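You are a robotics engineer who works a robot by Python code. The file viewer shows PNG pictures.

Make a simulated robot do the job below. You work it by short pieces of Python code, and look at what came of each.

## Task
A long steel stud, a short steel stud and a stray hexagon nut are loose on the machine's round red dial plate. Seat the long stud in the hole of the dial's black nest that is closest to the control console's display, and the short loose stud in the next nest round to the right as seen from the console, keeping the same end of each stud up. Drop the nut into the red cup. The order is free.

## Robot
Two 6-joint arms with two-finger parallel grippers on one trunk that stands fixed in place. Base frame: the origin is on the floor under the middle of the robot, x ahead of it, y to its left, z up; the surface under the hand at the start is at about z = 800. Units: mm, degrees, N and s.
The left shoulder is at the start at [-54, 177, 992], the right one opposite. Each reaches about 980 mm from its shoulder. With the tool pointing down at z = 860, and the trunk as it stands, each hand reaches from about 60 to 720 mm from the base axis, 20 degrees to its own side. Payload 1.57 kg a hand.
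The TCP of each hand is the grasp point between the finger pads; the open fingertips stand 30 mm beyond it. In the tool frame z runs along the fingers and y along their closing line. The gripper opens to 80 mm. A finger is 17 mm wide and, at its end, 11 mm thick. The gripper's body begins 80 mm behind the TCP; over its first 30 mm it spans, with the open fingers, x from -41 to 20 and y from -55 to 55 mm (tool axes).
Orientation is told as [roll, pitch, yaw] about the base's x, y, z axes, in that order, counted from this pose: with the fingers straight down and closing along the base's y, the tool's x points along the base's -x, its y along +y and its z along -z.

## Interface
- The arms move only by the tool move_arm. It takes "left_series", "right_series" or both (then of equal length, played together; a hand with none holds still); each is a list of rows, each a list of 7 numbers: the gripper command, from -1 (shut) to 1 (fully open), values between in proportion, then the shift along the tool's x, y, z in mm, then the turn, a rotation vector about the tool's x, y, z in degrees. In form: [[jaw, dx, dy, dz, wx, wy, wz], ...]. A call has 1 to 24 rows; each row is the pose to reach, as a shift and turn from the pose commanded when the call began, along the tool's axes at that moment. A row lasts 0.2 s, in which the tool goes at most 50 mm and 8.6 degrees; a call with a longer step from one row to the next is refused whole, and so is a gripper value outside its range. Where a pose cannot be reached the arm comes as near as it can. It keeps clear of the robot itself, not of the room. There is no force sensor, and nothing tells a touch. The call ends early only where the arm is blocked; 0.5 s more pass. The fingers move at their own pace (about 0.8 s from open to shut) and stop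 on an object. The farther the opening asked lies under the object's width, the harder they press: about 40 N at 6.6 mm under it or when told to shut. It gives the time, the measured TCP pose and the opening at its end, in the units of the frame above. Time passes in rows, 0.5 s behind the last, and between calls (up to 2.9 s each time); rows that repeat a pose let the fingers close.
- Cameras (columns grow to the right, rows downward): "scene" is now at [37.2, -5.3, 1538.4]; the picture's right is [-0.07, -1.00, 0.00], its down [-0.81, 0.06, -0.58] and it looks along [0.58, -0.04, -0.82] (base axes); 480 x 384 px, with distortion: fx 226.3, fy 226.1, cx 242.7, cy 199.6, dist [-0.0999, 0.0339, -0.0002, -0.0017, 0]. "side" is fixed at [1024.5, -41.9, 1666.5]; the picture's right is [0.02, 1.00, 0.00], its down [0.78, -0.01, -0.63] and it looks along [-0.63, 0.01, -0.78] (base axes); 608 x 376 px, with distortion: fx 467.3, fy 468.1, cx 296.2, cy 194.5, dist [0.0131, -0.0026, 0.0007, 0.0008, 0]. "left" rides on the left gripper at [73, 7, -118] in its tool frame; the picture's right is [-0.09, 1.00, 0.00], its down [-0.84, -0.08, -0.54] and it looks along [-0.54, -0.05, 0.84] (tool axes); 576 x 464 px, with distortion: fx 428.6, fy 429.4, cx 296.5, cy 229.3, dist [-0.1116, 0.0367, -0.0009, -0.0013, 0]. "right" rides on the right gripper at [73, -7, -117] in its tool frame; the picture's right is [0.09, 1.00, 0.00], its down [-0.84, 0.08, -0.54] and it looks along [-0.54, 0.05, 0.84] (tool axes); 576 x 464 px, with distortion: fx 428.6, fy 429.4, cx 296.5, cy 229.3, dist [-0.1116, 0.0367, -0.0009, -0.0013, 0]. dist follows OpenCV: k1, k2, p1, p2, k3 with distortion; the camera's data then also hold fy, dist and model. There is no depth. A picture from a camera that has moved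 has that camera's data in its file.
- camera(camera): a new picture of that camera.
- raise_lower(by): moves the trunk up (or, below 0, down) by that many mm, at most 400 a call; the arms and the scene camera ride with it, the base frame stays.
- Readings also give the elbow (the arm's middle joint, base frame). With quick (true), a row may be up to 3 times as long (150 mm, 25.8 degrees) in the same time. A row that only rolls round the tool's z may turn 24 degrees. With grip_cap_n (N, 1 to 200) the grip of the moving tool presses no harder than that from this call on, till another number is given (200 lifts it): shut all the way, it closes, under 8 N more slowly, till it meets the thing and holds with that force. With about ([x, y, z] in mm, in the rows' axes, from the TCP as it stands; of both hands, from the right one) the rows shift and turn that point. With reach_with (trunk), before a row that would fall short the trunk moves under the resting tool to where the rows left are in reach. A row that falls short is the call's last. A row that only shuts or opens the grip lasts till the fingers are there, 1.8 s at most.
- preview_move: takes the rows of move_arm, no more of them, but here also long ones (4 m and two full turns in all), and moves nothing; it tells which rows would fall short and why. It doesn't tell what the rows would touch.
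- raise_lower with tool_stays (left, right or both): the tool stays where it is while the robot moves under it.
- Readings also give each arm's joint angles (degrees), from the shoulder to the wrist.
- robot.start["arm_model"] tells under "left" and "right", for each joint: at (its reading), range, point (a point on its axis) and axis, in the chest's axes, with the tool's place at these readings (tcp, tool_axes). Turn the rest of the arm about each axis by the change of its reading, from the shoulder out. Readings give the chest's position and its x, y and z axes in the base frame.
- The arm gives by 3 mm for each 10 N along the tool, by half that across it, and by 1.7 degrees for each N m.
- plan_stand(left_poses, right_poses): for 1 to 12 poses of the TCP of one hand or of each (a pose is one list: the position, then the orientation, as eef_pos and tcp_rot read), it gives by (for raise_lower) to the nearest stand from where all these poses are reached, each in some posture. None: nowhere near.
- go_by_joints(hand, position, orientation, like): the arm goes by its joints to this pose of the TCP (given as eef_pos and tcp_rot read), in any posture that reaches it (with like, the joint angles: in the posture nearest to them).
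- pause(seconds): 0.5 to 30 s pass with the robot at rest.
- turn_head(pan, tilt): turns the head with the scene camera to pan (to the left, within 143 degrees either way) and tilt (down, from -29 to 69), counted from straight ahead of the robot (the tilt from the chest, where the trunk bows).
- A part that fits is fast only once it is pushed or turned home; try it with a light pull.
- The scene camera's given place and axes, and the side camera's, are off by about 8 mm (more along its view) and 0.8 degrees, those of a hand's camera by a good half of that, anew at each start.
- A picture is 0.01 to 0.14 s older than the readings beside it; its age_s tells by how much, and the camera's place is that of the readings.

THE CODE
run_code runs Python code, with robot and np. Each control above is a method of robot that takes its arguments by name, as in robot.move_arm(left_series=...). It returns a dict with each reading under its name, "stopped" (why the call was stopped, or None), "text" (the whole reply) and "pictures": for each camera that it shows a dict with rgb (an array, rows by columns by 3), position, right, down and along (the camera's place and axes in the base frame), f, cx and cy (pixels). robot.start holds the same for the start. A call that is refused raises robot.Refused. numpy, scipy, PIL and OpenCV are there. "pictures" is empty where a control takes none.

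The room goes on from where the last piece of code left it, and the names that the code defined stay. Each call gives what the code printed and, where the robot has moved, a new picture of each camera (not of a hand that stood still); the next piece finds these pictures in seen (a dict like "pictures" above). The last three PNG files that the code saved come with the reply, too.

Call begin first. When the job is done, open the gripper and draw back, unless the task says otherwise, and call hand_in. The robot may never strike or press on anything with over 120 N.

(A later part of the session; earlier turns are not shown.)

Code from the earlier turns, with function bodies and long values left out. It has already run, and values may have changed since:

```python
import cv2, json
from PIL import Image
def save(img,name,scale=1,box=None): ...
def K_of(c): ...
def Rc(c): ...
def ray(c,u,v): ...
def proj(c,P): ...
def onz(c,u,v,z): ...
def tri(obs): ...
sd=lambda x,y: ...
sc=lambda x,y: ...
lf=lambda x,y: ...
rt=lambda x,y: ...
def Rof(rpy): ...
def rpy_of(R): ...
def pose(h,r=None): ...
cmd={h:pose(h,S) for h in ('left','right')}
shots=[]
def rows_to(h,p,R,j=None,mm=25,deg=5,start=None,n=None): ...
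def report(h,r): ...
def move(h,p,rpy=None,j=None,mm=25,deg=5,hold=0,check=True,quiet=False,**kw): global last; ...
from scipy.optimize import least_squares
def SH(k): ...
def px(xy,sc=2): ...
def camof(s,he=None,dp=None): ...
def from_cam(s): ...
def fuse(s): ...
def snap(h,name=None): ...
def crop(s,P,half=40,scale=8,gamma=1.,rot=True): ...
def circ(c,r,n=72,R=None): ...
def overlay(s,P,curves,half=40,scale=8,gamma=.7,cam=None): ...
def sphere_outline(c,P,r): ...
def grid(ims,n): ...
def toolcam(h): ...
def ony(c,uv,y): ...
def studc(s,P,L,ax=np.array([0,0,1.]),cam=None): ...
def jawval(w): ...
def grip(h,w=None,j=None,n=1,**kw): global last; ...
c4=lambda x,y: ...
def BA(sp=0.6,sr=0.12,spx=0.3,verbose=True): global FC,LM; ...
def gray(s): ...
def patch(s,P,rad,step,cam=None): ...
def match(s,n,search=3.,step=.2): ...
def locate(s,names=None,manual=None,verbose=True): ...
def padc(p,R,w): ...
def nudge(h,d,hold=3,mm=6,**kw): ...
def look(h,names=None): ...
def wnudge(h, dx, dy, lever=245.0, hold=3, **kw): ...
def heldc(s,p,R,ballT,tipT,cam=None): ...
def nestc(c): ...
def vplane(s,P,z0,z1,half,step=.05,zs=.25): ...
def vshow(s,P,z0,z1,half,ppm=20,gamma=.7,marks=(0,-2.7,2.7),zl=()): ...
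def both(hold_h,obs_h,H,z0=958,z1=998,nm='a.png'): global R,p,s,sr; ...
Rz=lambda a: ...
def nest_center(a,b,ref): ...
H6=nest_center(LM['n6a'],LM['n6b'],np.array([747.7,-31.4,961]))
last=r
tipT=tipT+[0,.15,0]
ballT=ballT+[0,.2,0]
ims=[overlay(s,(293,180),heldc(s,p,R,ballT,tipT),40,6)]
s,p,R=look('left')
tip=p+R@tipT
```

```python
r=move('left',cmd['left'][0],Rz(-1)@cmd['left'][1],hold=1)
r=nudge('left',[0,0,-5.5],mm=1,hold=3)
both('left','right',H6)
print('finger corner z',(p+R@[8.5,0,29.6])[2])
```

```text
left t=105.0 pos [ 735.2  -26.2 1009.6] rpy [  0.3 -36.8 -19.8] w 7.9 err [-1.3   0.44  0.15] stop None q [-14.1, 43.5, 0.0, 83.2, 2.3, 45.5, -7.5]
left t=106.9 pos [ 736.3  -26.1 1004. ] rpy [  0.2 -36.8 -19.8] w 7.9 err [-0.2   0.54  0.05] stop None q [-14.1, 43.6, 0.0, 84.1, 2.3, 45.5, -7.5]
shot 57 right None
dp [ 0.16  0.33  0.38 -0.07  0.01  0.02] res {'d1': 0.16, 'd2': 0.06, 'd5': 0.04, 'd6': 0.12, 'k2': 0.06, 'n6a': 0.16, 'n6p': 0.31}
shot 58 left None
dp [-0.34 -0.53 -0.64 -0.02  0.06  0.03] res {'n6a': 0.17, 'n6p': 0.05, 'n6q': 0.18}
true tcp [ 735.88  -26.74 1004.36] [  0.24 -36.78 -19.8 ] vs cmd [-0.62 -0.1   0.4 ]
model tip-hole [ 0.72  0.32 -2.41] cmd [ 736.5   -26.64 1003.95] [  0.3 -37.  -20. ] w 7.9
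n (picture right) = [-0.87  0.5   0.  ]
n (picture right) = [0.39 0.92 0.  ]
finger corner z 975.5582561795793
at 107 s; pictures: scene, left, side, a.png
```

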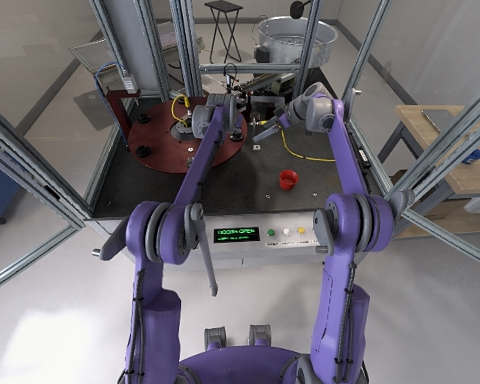

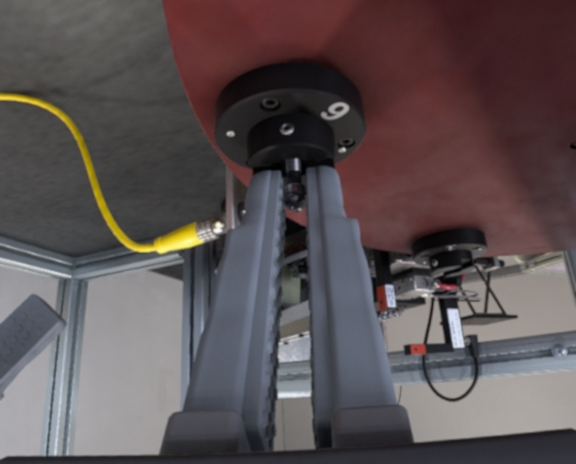

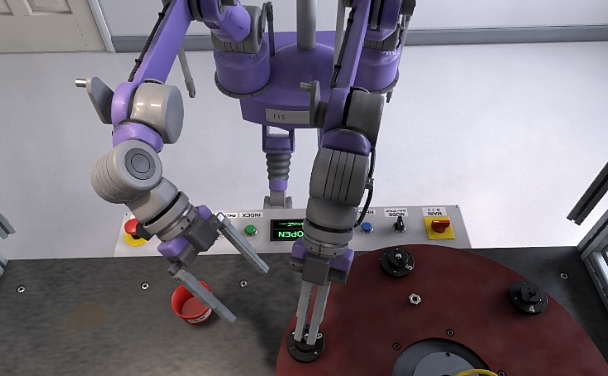

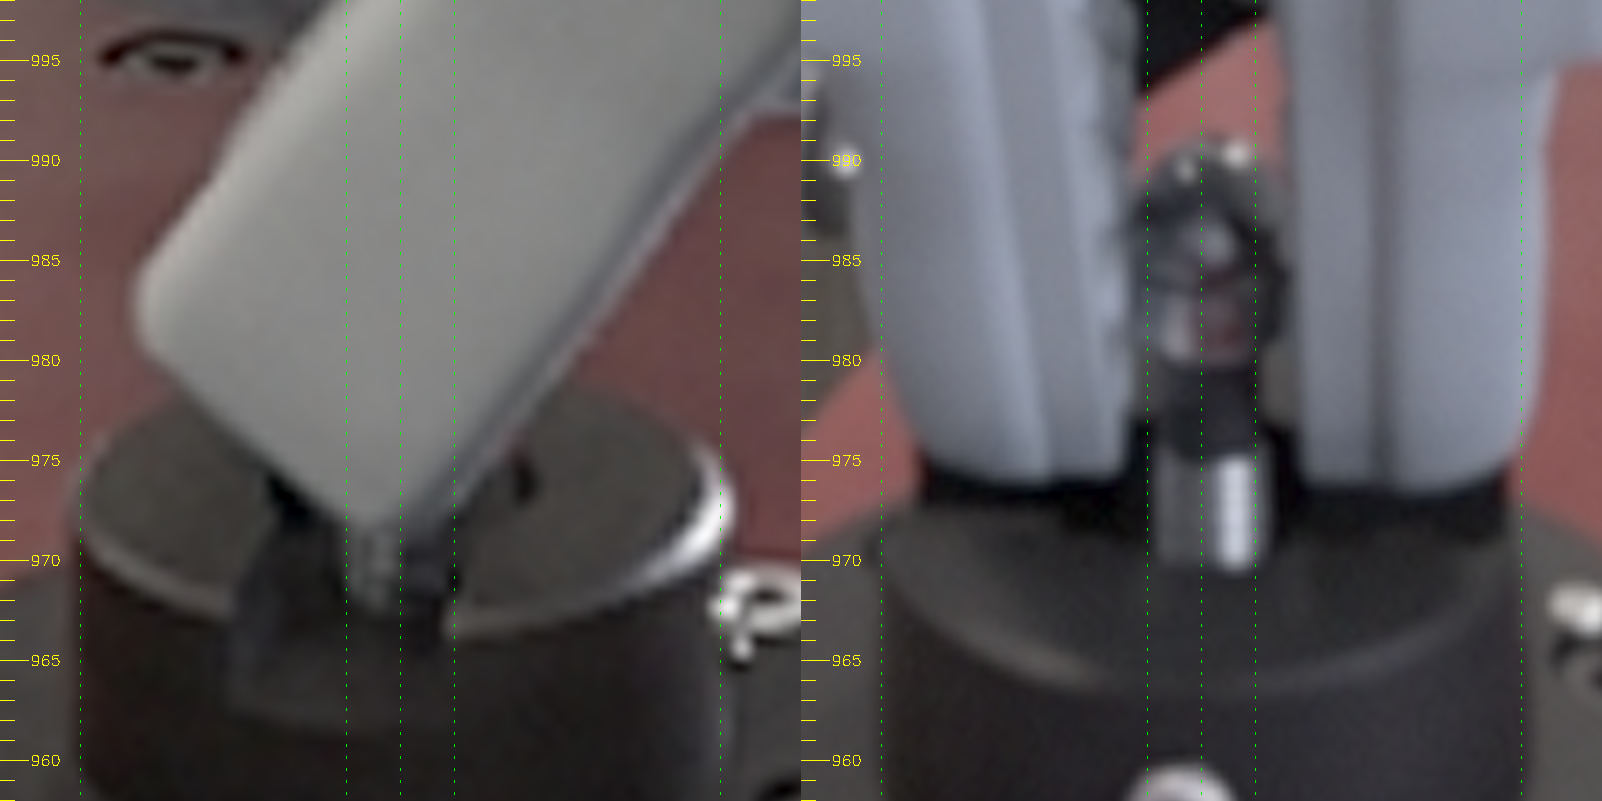

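```python
r=nudge('left',[0,0,-3.5],mm=1,hold=3)
both('left','right',H6)
print('finger corner z',(p+R@[8.5,0,29.6])[2])
Image.fromarray(overlay(s,(293,180),heldc(s,p,R,ballT,tipT),40,8)).save('b.png')
```

```text
left t=108.4 pos [ 734.2  -27.3 1001.9] rpy [  0.2 -36.8 -19.8] w 7.9 err [-2.3  -0.66  1.45] stop None q [-14.1, 43.6, 0.0, 84.8, 2.4, 45.5, -7.5]
shot 59 right None
dp [ 0.21  0.3   0.32 -0.07 -0.    0.05] res {'d1': 0.21, 'd2': 0.1, 'd5': 0.06, 'd6': 0.09, 'k1': 0.36, 'k2': 0.06, 'n6a': 0.14, 'n6p': 0.32}
shot 60 left None
dp [ 0.03  0.33 -1.13  0.    0.04  0.03] res {'n6a': 0.14, 'n6p': 0.11, 'n6q': 0.14}
true tcp [ 735.91  -26.77 1000.33] [  0.26 -36.75 -19.77] vs cmd [-0.59 -0.13 -0.13]
model tip-hole [ 0.74  0.31 -6.45] cmd [ 736.5   -26.64 1000.45] [  0.3 -37.  -20. ] w 7.9
n (picture right) = [-0.87  0.5   0.  ]
n (picture right) = [0.39 0.92 0.  ]
finger corner z 971.5247174880237
at 108 s; pictures: scene, left, side, a.png, b.png
```

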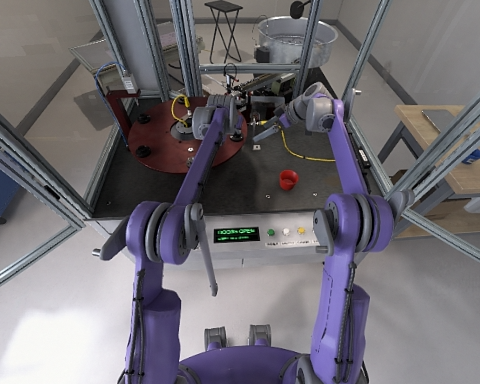

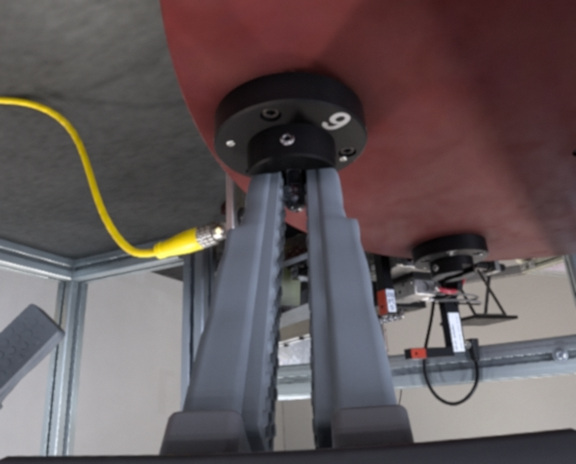

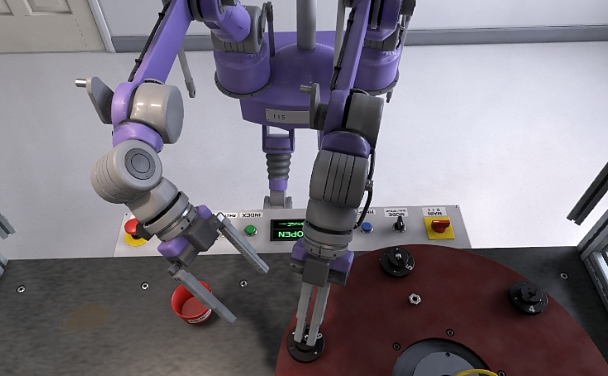

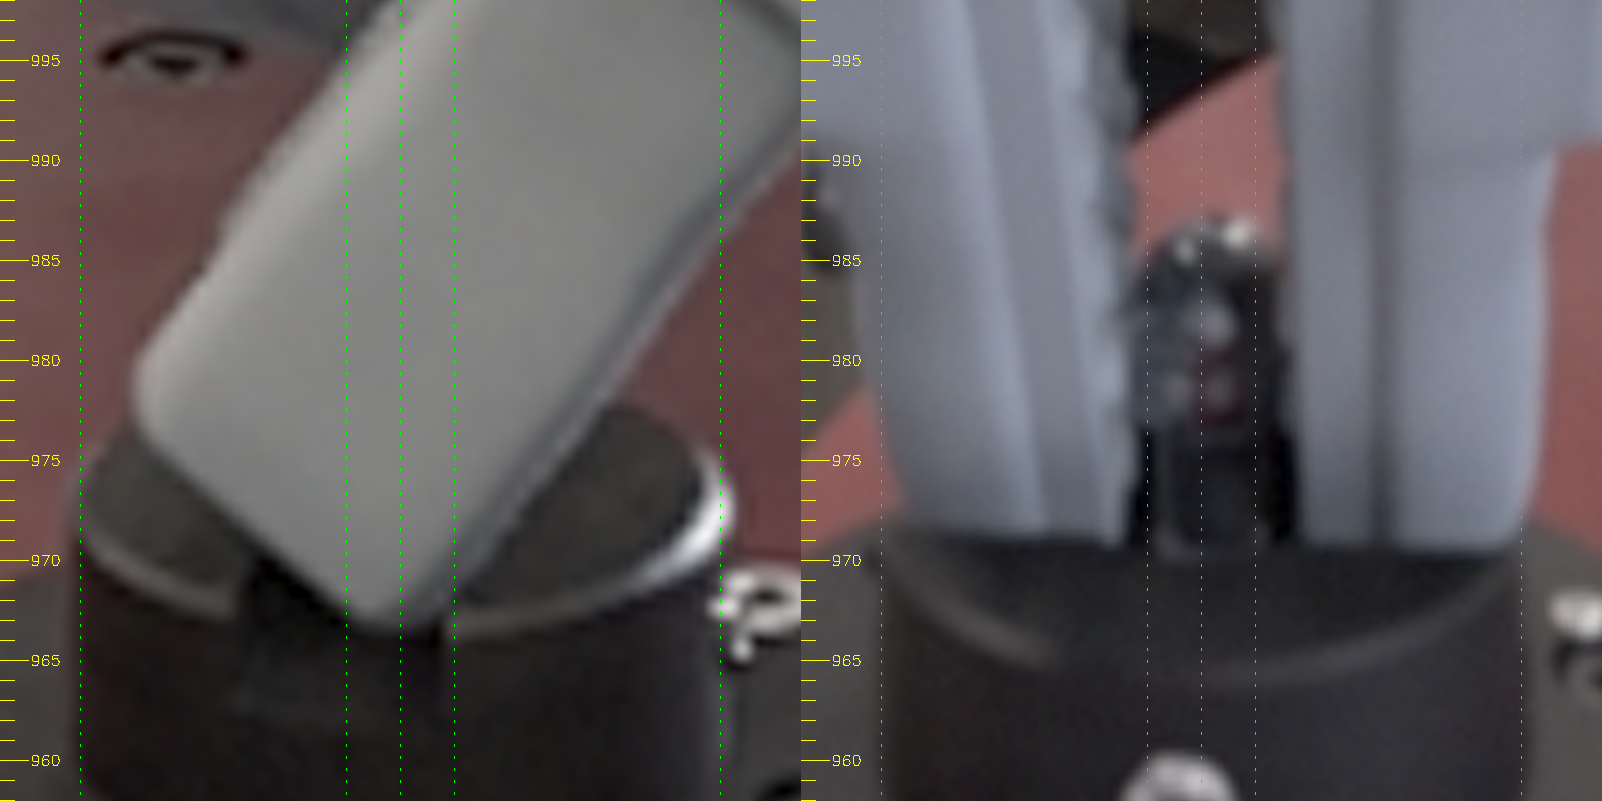

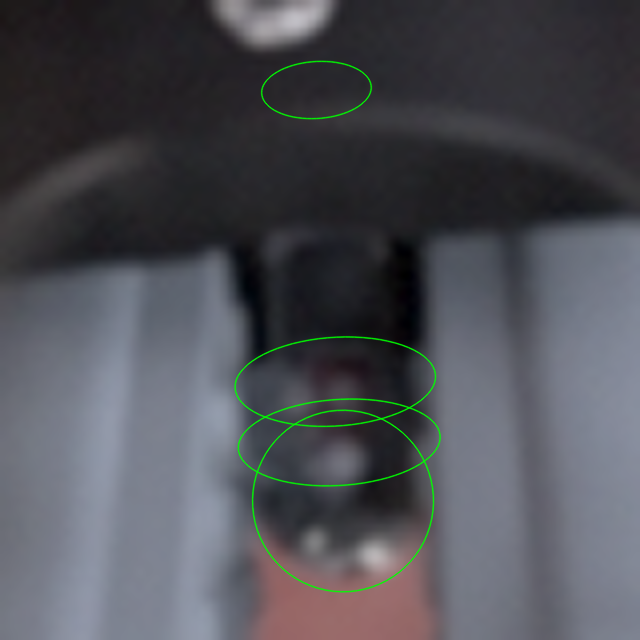

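```python
r=grip('left',w=18,n=4)
r=nudge('left',[0,0,22],mm=4)
both('left','right',H6)
```

```text
left t=109.6 pos [ 734.2  -27.4 1001.9] rpy [  0.2 -36.8 -19.8] w 17.7 err [-2.3  -0.76  1.45] stop None q [-14.1, 43.6, 0.0, 84.8, 2.4, 45.5, -7.5]
left t=111.5 pos [ 735.   -26.7 1022.5] rpy [  0.2 -36.8 -19.8] w 17.7 err [-1.5  -0.06  0.05] stop None q [-14.2, 43.5, 0.0, 80.9, 2.2, 45.5, -7.3]
shot 61 right None
dp [ 0.15  0.25  0.38 -0.07 -0.    0.03] res {'d1': 0.21, 'd2': 0.04, 'd5': 0.02, 'k2': 0.09, 'k3': 0.08, 'n6a': 0.11, 'n6p': 0.22}
shot 62 left None
dp [-0.07  0.14 -0.36 -0.    0.03  0.03] res {'n6a': 0.12, 'n6p': 0.04, 'n6q': 0.13}
true tcp [ 735.67  -27.41 1022.08] [  0.18 -36.75 -19.79] vs cmd [-0.83 -0.77 -0.37]
model tip-hole [ 0.48 -0.38 15.3 ] cmd [ 736.5   -26.64 1022.45] [  0.3 -37.  -20. ] w 17.7
n (picture right) = [-0.87  0.5   0.  ]
n (picture right) = [0.39 0.92 0.  ]
at 112 s; pictures: scene, left, side, a.png
```

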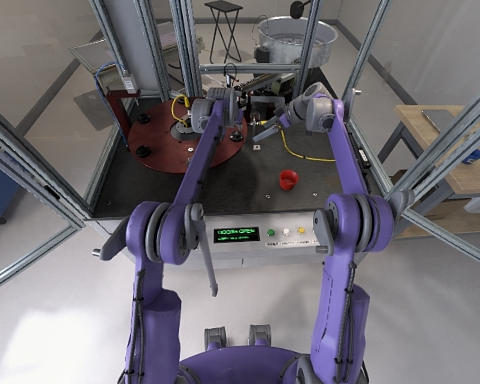

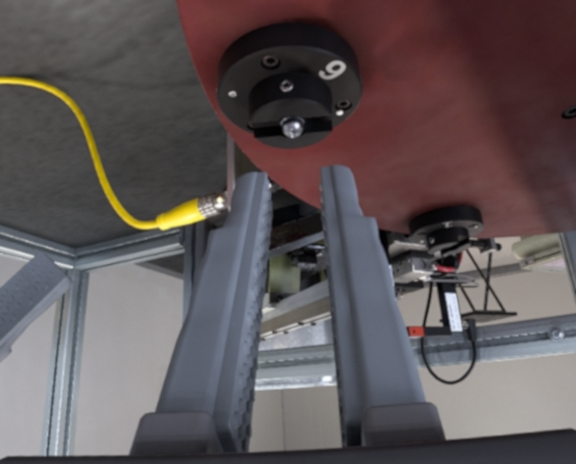

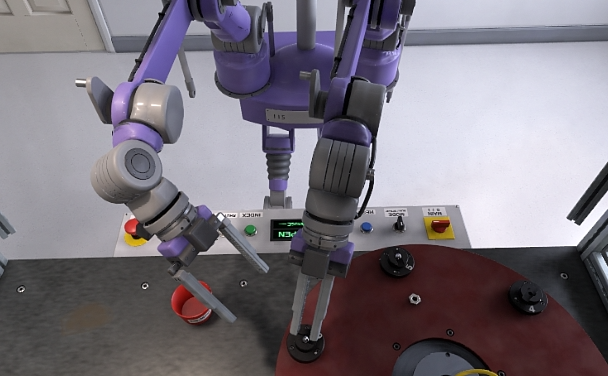

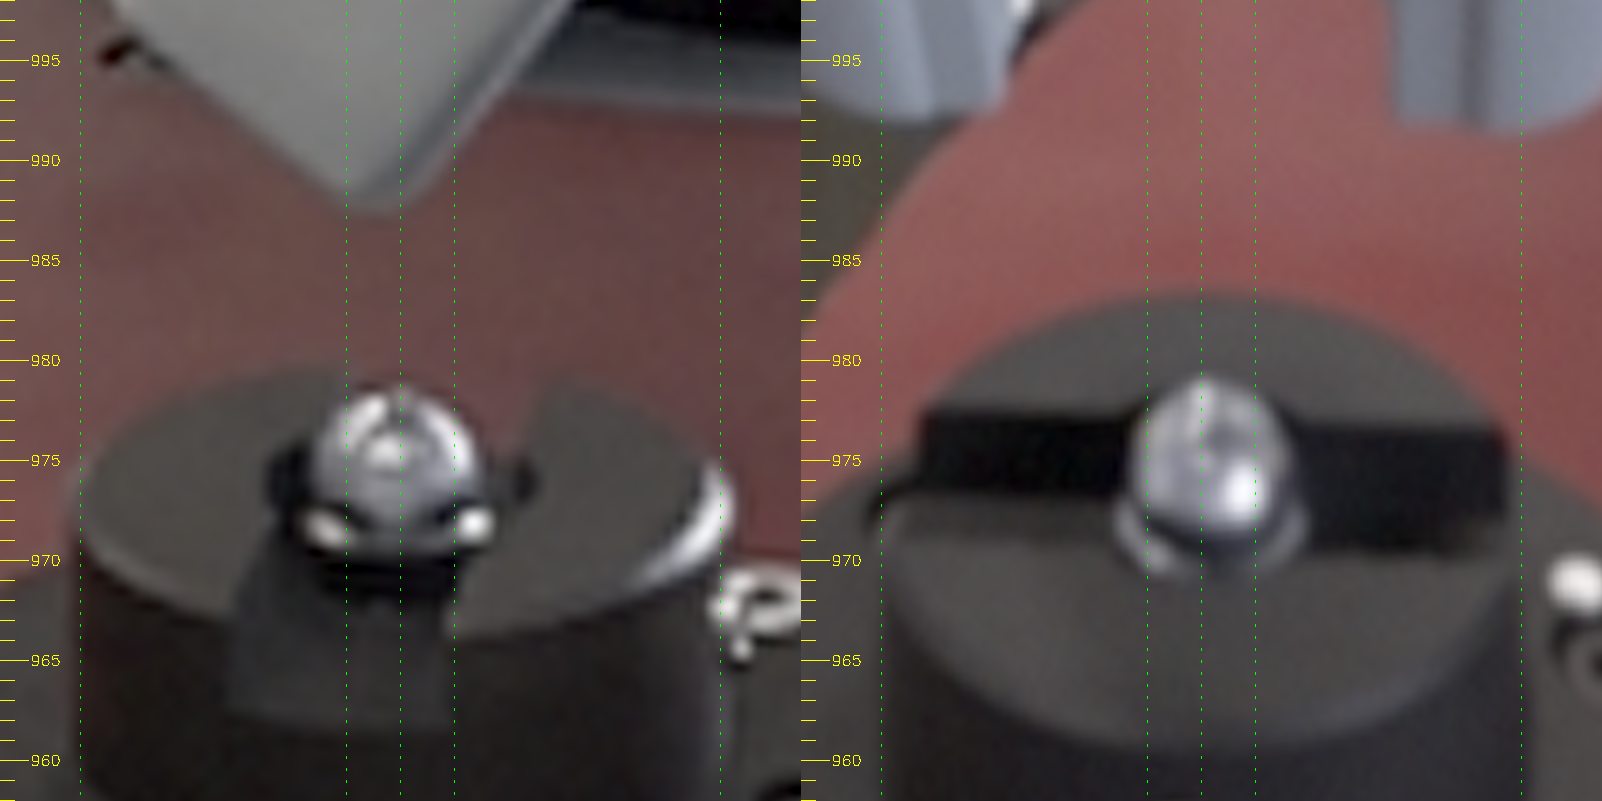

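```python
r=nudge('left',[-10,5,20],mm=10,hold=0)
r=move('left',(660,148,1040),[0,-22,0],j=jawval(40),mm=20,hold=2)
s,p,R=look('left')
def top(s,P,rad,ppm=20,gamma=.8):
    c=camof(s); t=np.arange(-rad,rad+1e-6,1/ppm); U,V=np.meshgrid(t,t)   # picture up = +x, picture left = +y
    uv=proj(c,np.stack([P[0]-V.ravel(),P[1]-U.ravel(),np.full(U.size,P[2])],1)).reshape(*U.shape,2).astype(np.float32)
    im=cv2.remap(s['rgb'],uv[...,0],uv[...,1],cv2.INTER_CUBIC); im=(255*(im/255.)**gamma).astype(np.uint8)
    m=im.shape[0]//2; cv2.drawMarker(im,(m,m),(0,255,0),cv2.MARKER_CROSS,20,1); return im
Image.fromarray(np.hstack([top(x,LM['nut'],13) for x in (s,shots[6],shots[8])])).save('a.png')
r=move('right',(600,-200,1050),[0,-20,20],mm=25)
r=move('right',(570,-235,990),[0,-3,0],mm=20,hold=2); c1=snap('right'); save(c1['rgb'],'b.png',2)
r=move('right',(580,-270,960),[0,-15,35],mm=20,hold=2); c2=snap('right'); save(c2['rgb'],'c.png',2)
```

```text
left t=112.6 pos [ 726.9  -21.5 1043.8] rpy [  0.2 -36.8 -19.8] w 17.7 err [0.4  0.14 1.35] stop None q [-14.0, 40.9, 0.0, 79.4, 2.5, 45.6, -7.7]
left t=115.2 pos [ 659.3  148.5 1040.3] rpy [  0.  -22.    0.2] w 39.9 err [-0.7  0.5  0.3] stop None q [-2.8, 30.9, 0.0, 82.1, -1.6, 59.9, 3.4]
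shot 63 left None
dp [-0.22 -0.36 -0.12 -0.07  0.1  -0.02] res {'d3': 0.23, 'd5': 0.18, 'k1': 0.1, 'k2': 0.26, 'n6q': 0.17, 'nut': 0.08}
true tcp [ 659.81  147.86 1040.06] [ -0.08 -21.92   0.2 ] vs cmd [-0.19 -0.14  0.06]
right t=117.7 pos [ 599.1 -200.6 1048.5] rpy [  0.  -19.9  19.7] w 80.1 err [-0.9 -0.6 -1.5] stop None q [5.2, 21.6, 0.0, 85.6, 10.0, 64.0, -27.7]
right t=119.4 pos [ 571.  -235.9  988.1] rpy [ 0.  -2.8  0. ] w 80.1 err [ 1.  -0.9 -1.9] stop None q [5.8, 28.5, 0.0, 90.1, 1.1, 79.1, -6.0]
shot 64 right None
right t=121.6 pos [ 580.8 -268.6  957.7] rpy [ -0.2 -14.9  35.1] w 80.1 err [ 0.8  1.4 -2.3] stop None q [12.7, 27.2, 0.0, 98.1, 13.3, 72.1, -50.5]
shot 65 right None
at 122 s; pictures: scene, right, left, side, a.png, b.png, c.png
```

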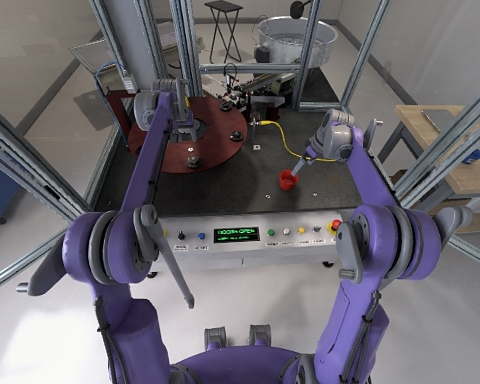

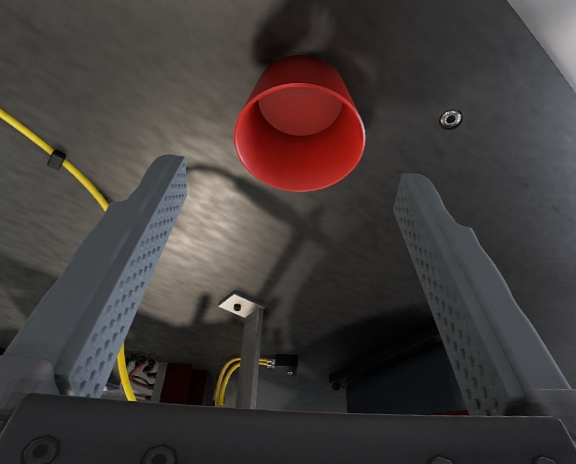

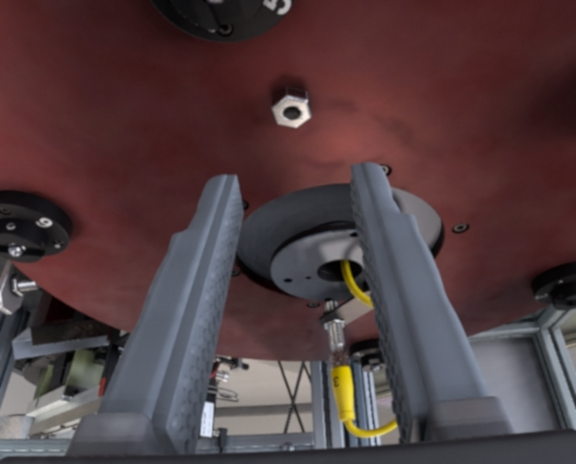

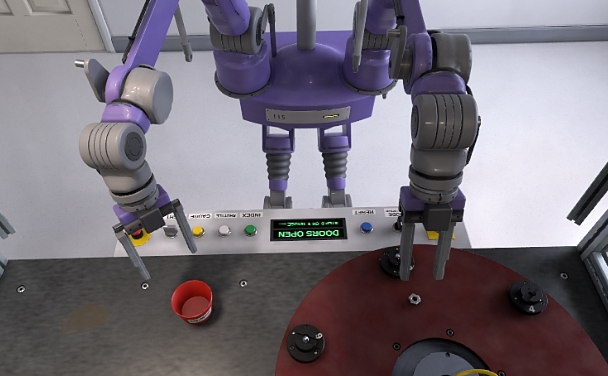

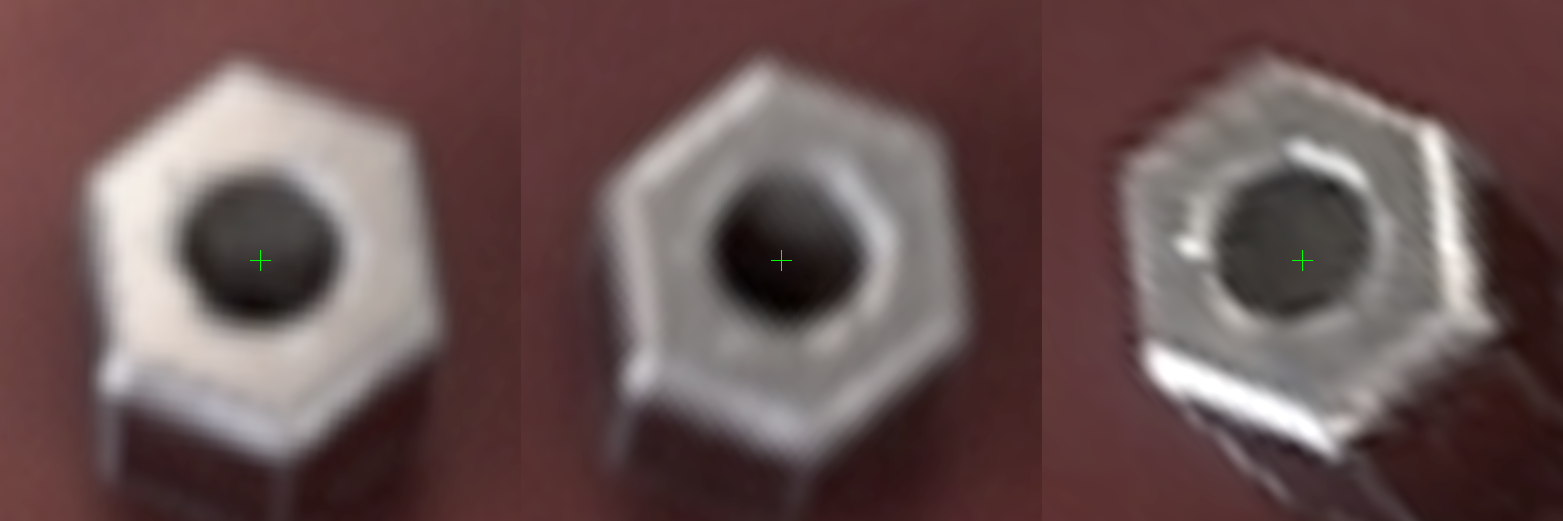

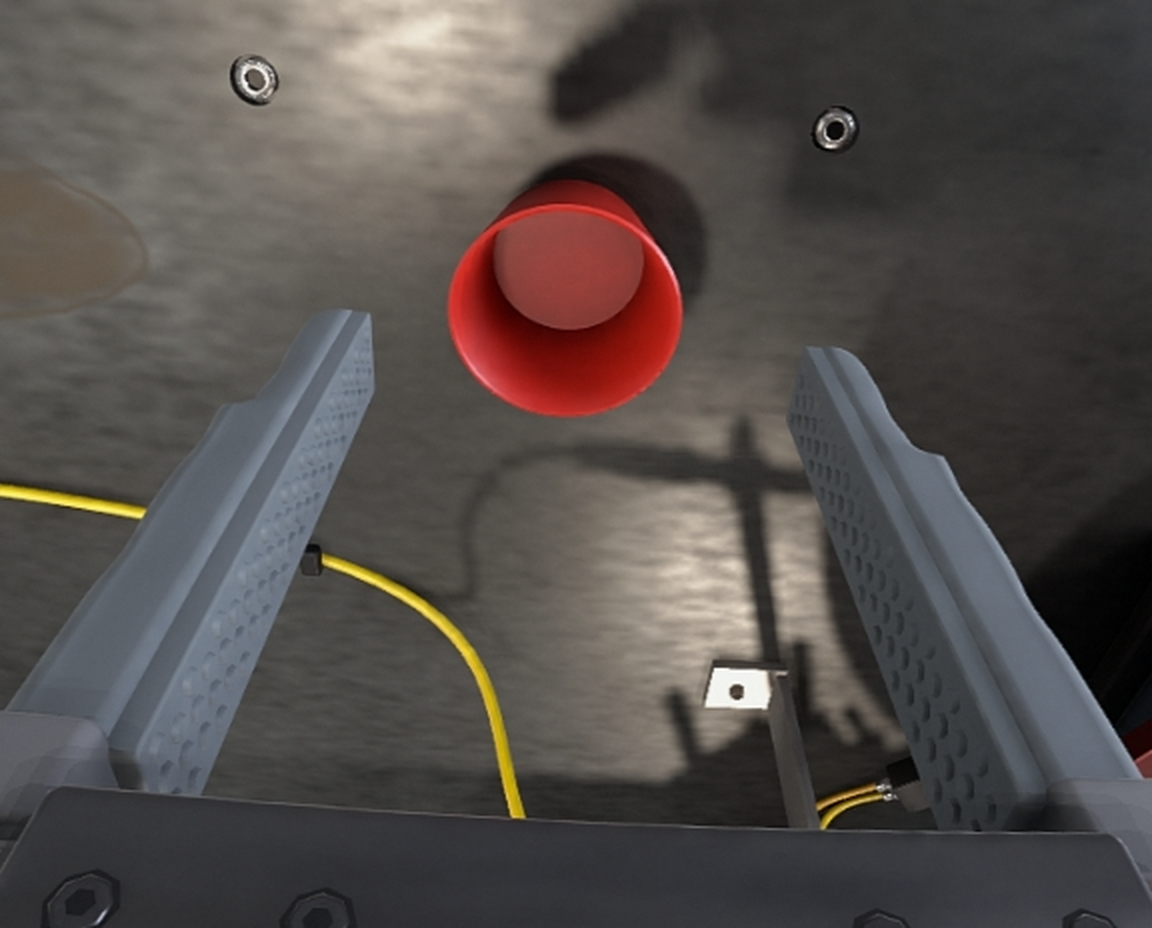

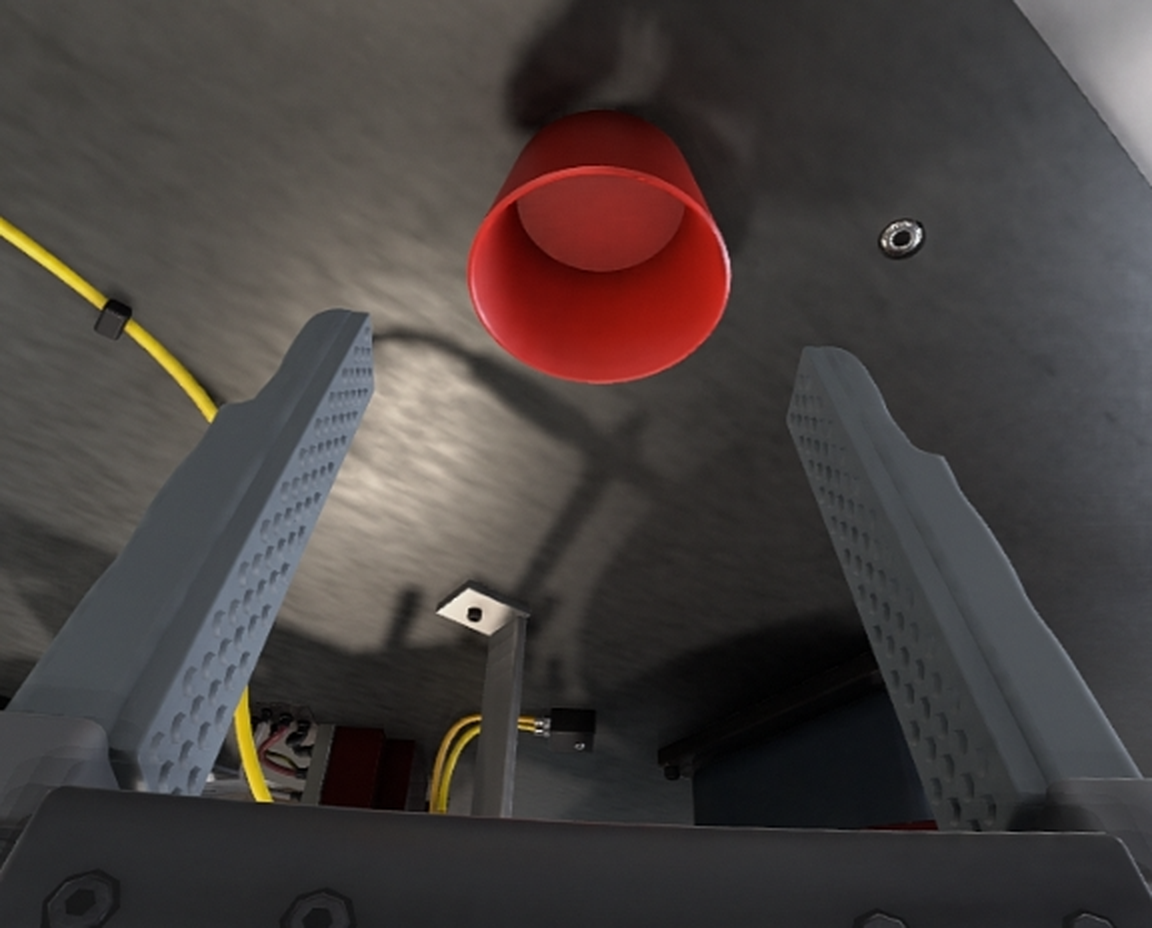

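```python
rim={64:[(447,312),(682,308),(565,204),(565,416),(480,235),(650,385)],65:[(468,272),(731,275),(600,166),(600,383)]}
def f(x):
    out=[]
    for k in rim:
        c=camof(shots[k]); C=proj(c,circ(x[:3],x[3],720))
        for q in rim[k]: out.append(np.min(np.linalg.norm(C-px(q),axis=1)))
    return np.array(out)
sol=least_squares(f,[619,-234,856,37],diff_step=1e-3); CUP=sol.x; print(CUP,np.round(sol.fun,1))
Image.fromarray(np.hstack([overlay(shots[k],CUP[:3],[circ(CUP[:3],CUP[3]),circ([CUP[0],CUP[1],801],28)],100,3) for k in (64,65)])).save('b.png')
r=move('right',(540,-330,1050),[0,-10,10],mm=25)
r=move('right',(440,-400,1100),[0,-10,-5],mm=25)
RN=Rof([0,-20,7.5]); N=LM['nut'].copy(); d=np.array([np.cos(np.radians(7.5)),np.sin(np.radians(7.5)),0])
corner=np.array([N[0],N[1],951.6])-4*d
TN=corner-RN@[8.5,0,29.6]; print(TN)
r=move('left',TN+[0,0,15],RN,j=jawval(34),mm=10,hold=3)
s,p,R=look('left'); print('nut in tool',R.T@(N-p),'corner',p+R@[8.5,0,29.6]-corner)
Image.fromarray(overlay(s,N,padc(p,R,34)+[circ(N,8.5)],80,6)).save('a.png')
for pitch,yaw in ((-20,-30),(-25,-30),(-30,-30),(-35,-30)):
    Rr_=Rof([0,pitch,yaw]); print(pitch,yaw,[robot.plan_stand(left_poses=[list(np.array([CUP[0],CUP[1],z])-Rr_@[3,0,27])+[0,pitch,yaw]])['by'] for z in (835,900,1010)])
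```

```text
[ 614.01 -239.72  851.46   37.53] [0.1 0.6 0.4 0.8 0.4 0.2 0.4 0.8 0.9 0.3]
right t=123.2 pos [ 539.2 -330.4 1048.9] rpy [  0.  -10.3   9.8] w 80.1 err [-0.8 -0.4 -1.1] stop None q [17.4, 20.4, 0.0, 85.1, 7.3, 73.1, -28.4]
right t=124.9 pos [ 440.4 -399.7 1098. ] rpy [  0.1 -10.2  -4.9] w 80.1 err [ 0.4  0.3 -2. ] stop None q [28.5, 7.9, 0.0, 81.8, 8.2, 73.7, -24.8]
[674.17 146.03 982.32]
left t=126.5 pos [674.5 146.5 996.3] rpy [  0.  -20.    7.6] w 33.9 err [ 0.33  0.47 -1.02] stop None q [-3.7, 36.0, 0.0, 85.7, -5.0, 62.2, 12.8]
shot 66 left None
dp [ 0.05 -0.03 -0.54  0.05 -0.01 -0.09] res {'d3': 0.26, 'd5': 0.35, 'k1': 0.16, 'k2': 0.29, 'nut': 0.24}
true tcp [674.21 146.38 996.38] [  0.09 -20.08   7.48] vs cmd [ 0.03  0.35 -0.94]
nut in tool [ 7.94 -0.4  39.38] corner [ 0.07  0.4  14.06]
-20 -30 [0.0, 0.0, None]
-25 -30 [0.0, 0.0, None]
-30 -30 [0.0, 0.0, 0.0]
-35 -30 [0.0, 0.0, 0.0]
at 127 s; pictures: scene, right, left, side, b.png, a.png
```

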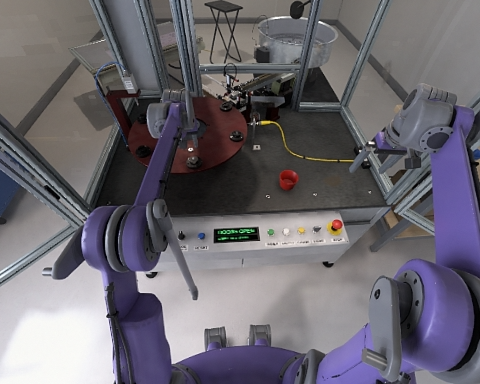

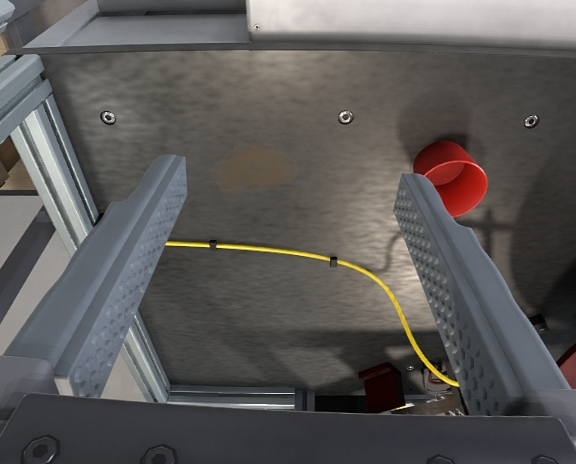

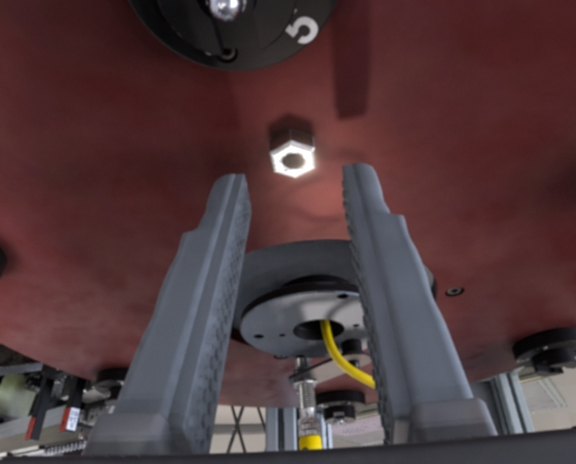

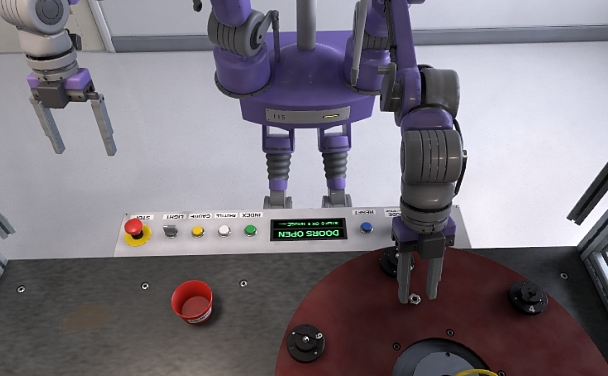

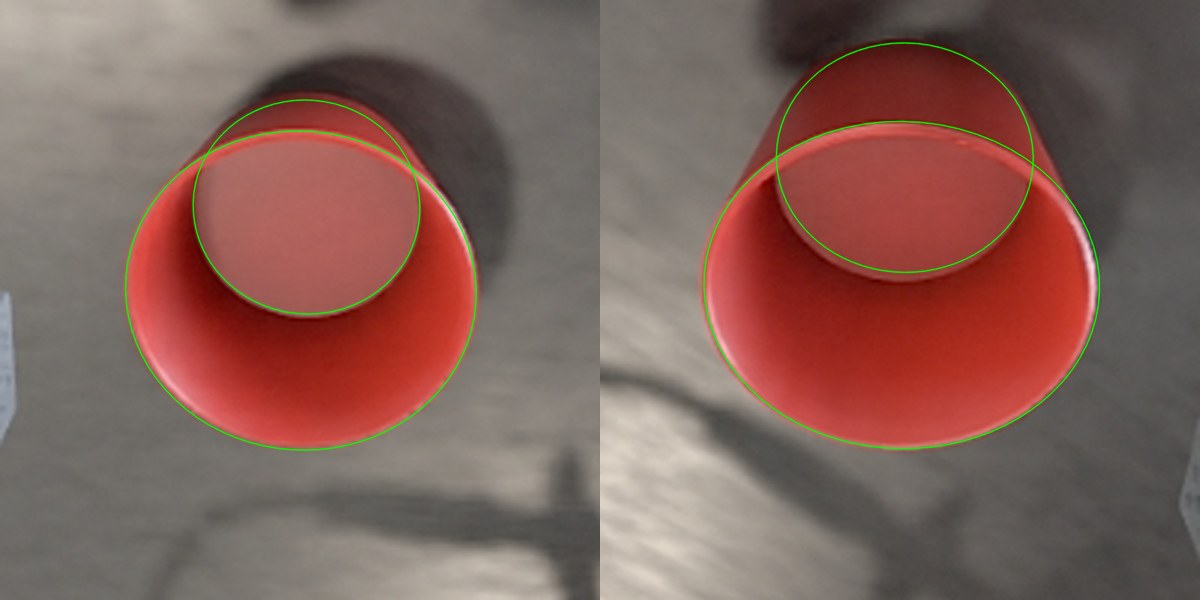

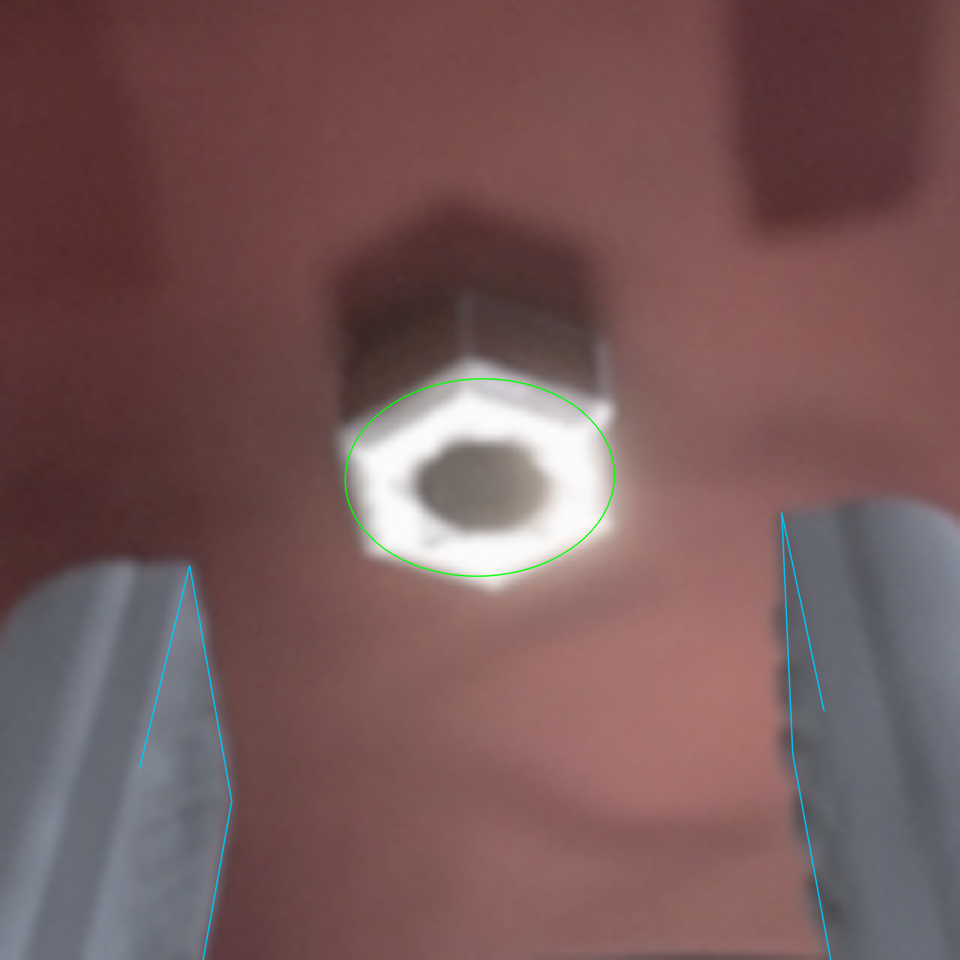

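```python
r=nudge('left',[0,-.3,-14.3],mm=3,hold=3)
s,p,R=look('left'); dz=(p+R@[8.5,0,29.6])[2]; print('corner z',dz,'nut in tool',R.T@(N-p))
ims=[overlay(s,(293,180),[],60,4)]
if 950.3<dz<953:
    r=grip('left',w=24,n=2)
    r=grip('left',j=-1,n=1,grip_cap_n=6)
    r=grip('left',j=-1,n=5,grip_cap_n=25)
    s=snap('left'); ims.append(overlay(s,(293,180),[],60,4))
    r=nudge('left',[0,0,10],mm=2.5,hold=1)
    s=snap('left'); ims.append(overlay(s,(293,180),[],60,4))
    r=nudge('left',[0,0,45],mm=6,hold=1)
    s=snap('left'); ims.append(overlay(s,(293,180),[],60,4))
Image.fromarray(np.hstack(ims)).save('a.png')
```

```text
left t=128.2 pos [672.7 146.  982.9] rpy [  0.  -20.    7.6] w 33.9 err [-1.47  0.27 -0.12] stop None q [-3.8, 36.2, 0.0, 88.0, -5.0, 62.2, 12.8]
shot 67 left None
dp [ 0.21  0.17 -0.61 -0.01 -0.08 -0.34] res {'d3': 0.18, 'k1': 0.3, 'k2': 0.5, 'nut': 0.26}
true tcp [673.5  145.73 982.9 ] [  0.06 -20.11   7.26] vs cmd [-0.67  0.01 -0.12]
corner z 952.1859723090612 nut in tool [ 2.6   0.2  26.98]
left t=129.2 pos [672.7 146.  983. ] rpy [  0.  -20.    7.6] w 23.7 err [-1.47  0.27 -0.02] stop None q [-3.8, 36.2, 0.0, 88.0, -5.0, 62.2, 12.8]
left t=130.2 pos [672.7 146.  982.9] rpy [  0.  -20.    7.6] w 19.0 err [-1.47  0.27 -0.12] stop None q [-3.8, 36.2, 0.0, 88.0, -5.0, 62.2, 12.8]
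left t=131.3 pos [672.7 146.  982.9] rpy [  0.  -20.    7.6] w 18.8 err [-1.47  0.27 -0.12] stop None q [-3.8, 36.2, 0.0, 88.0, -5.0, 62.2, 12.8]
shot 68 left None
left t=132.5 pos [674.1 144.9 991.5] rpy [  0.  -20.    7.6] w 18.8 err [-0.07 -0.83 -1.52] stop None q [-3.8, 36.0, 0.0, 86.6, -5.0, 62.2, 12.8]
shot 69 left None
left t=134.4 pos [ 672.7  145.6 1038.7] rpy [  0.  -20.    7.6] w 18.8 err [-1.47 -0.13  0.68] stop None q [-3.8, 35.8, 0.0, 78.5, -5.0, 62.2, 12.8]
shot 70 left None
at 134 s; pictures: scene, left, side, a.png
```

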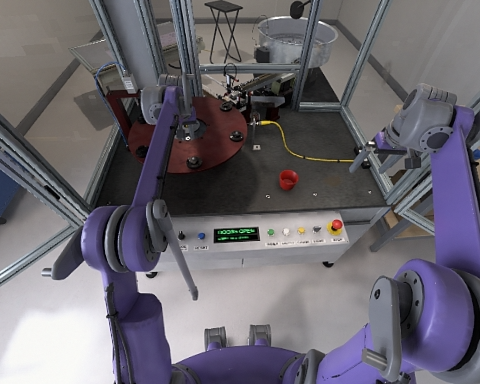

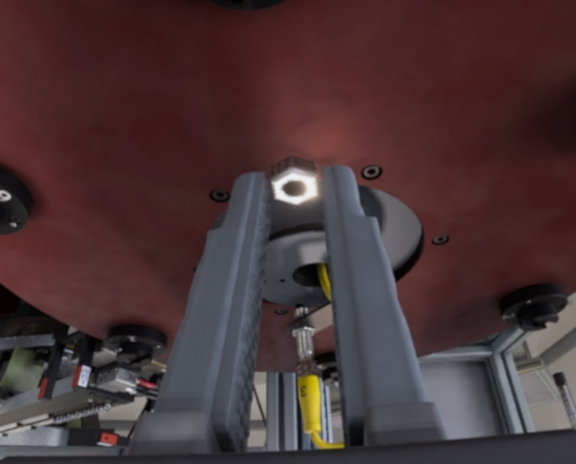

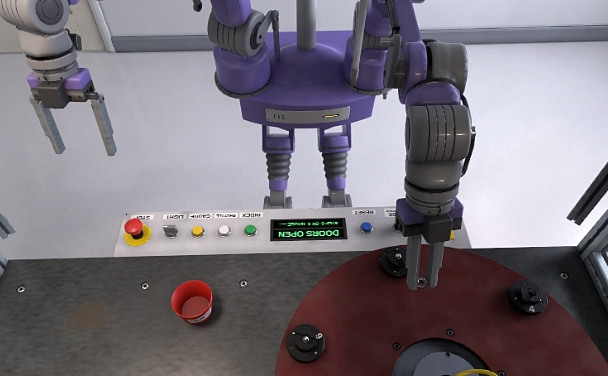

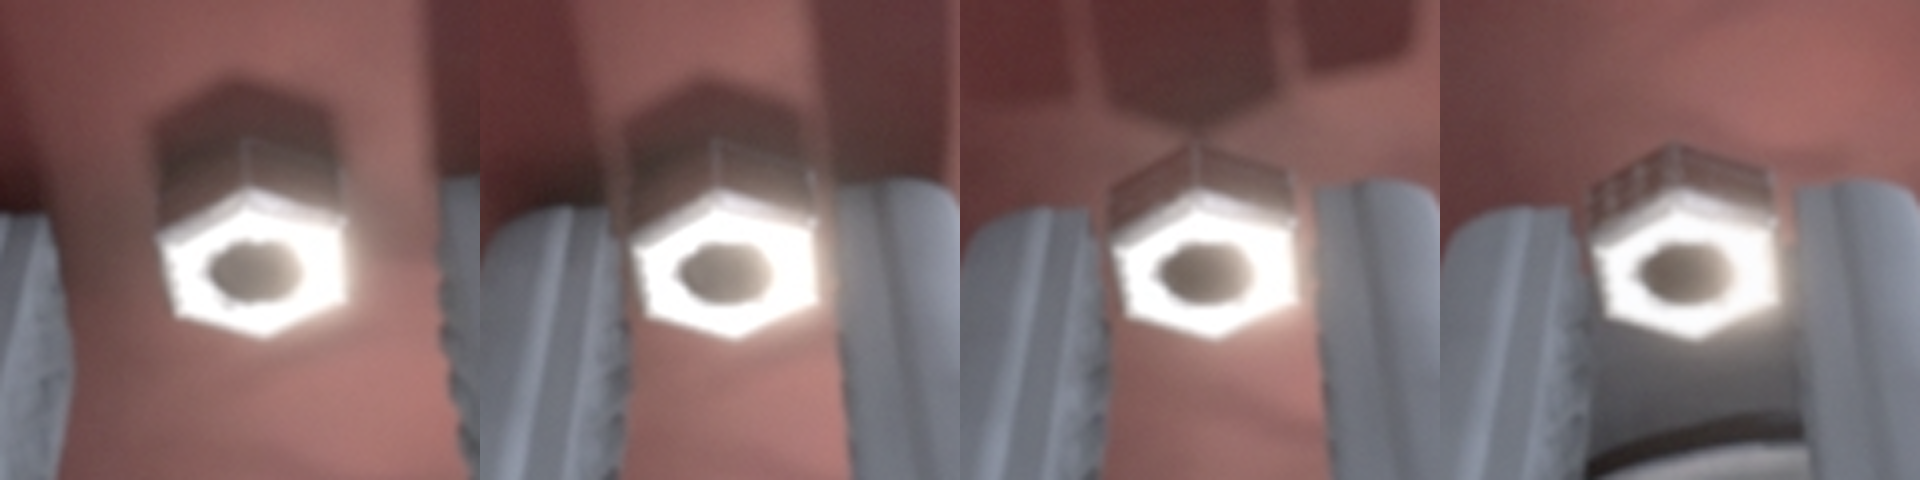

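```python
nutT=np.array([3.7,0,30.])
RC=Rof([0,-28,-28])
r=move('left',(640,-60,1035),[0,-28,-15],mm=12,deg=2)
print(last['left_gripper_width'])
aim=np.array([CUP[0],CUP[1],0])+4*np.array([np.cos(np.radians(-28)),np.sin(np.radians(-28)),0])
r=move('left',aim+[0,0,985]-RC@nutT,RC,mm=12,deg=2)
if r is not None:
    r=move('left',aim+[0,0,890]-RC@nutT,RC,mm=10,hold=2)
s=snap('left'); p,R=s['tp'],s['tR']; print(p+R@nutT)
Image.fromarray(overlay(s,(293,160),[circ(CUP[:3],CUP[3]),np.array([p+R@nutT,p+R@nutT-[0,0,88]]),(circ([CUP[0],CUP[1],803],28),(255,255,0))],160,3)).save('a.png')
```

```text
left t=138.5 pos [ 639.6  -60.4 1035.5] rpy [ -0.2 -27.8 -15. ] w 18.8 err [-0.4 -0.4  0.5] stop None q [-20.7, 31.2, 0.0, 85.2, -6.1, 54.7, 7.2]
18.8
left t=142.1 pos [ 607.1 -237.4 1013.6] rpy [  0.1 -28.1 -28.1] w 18.8 err [-0.89 -0.88  0.37] stop None q [-34.4, 42.7, 0.0, 82.4, -8.5, 55.5, 8.0]
left t=144.5 pos [ 606.5 -237.3  919.6] rpy [  0.  -28.1 -28.1] w 18.8 err [-1.49 -0.78  1.37] stop None q [-33.7, 45.2, 0.0, 97.5, -8.0, 55.4, 7.1]
shot 71 left None
[ 617.23 -242.37  890.8 ]
at 145 s; pictures: scene, left, side, a.png
```

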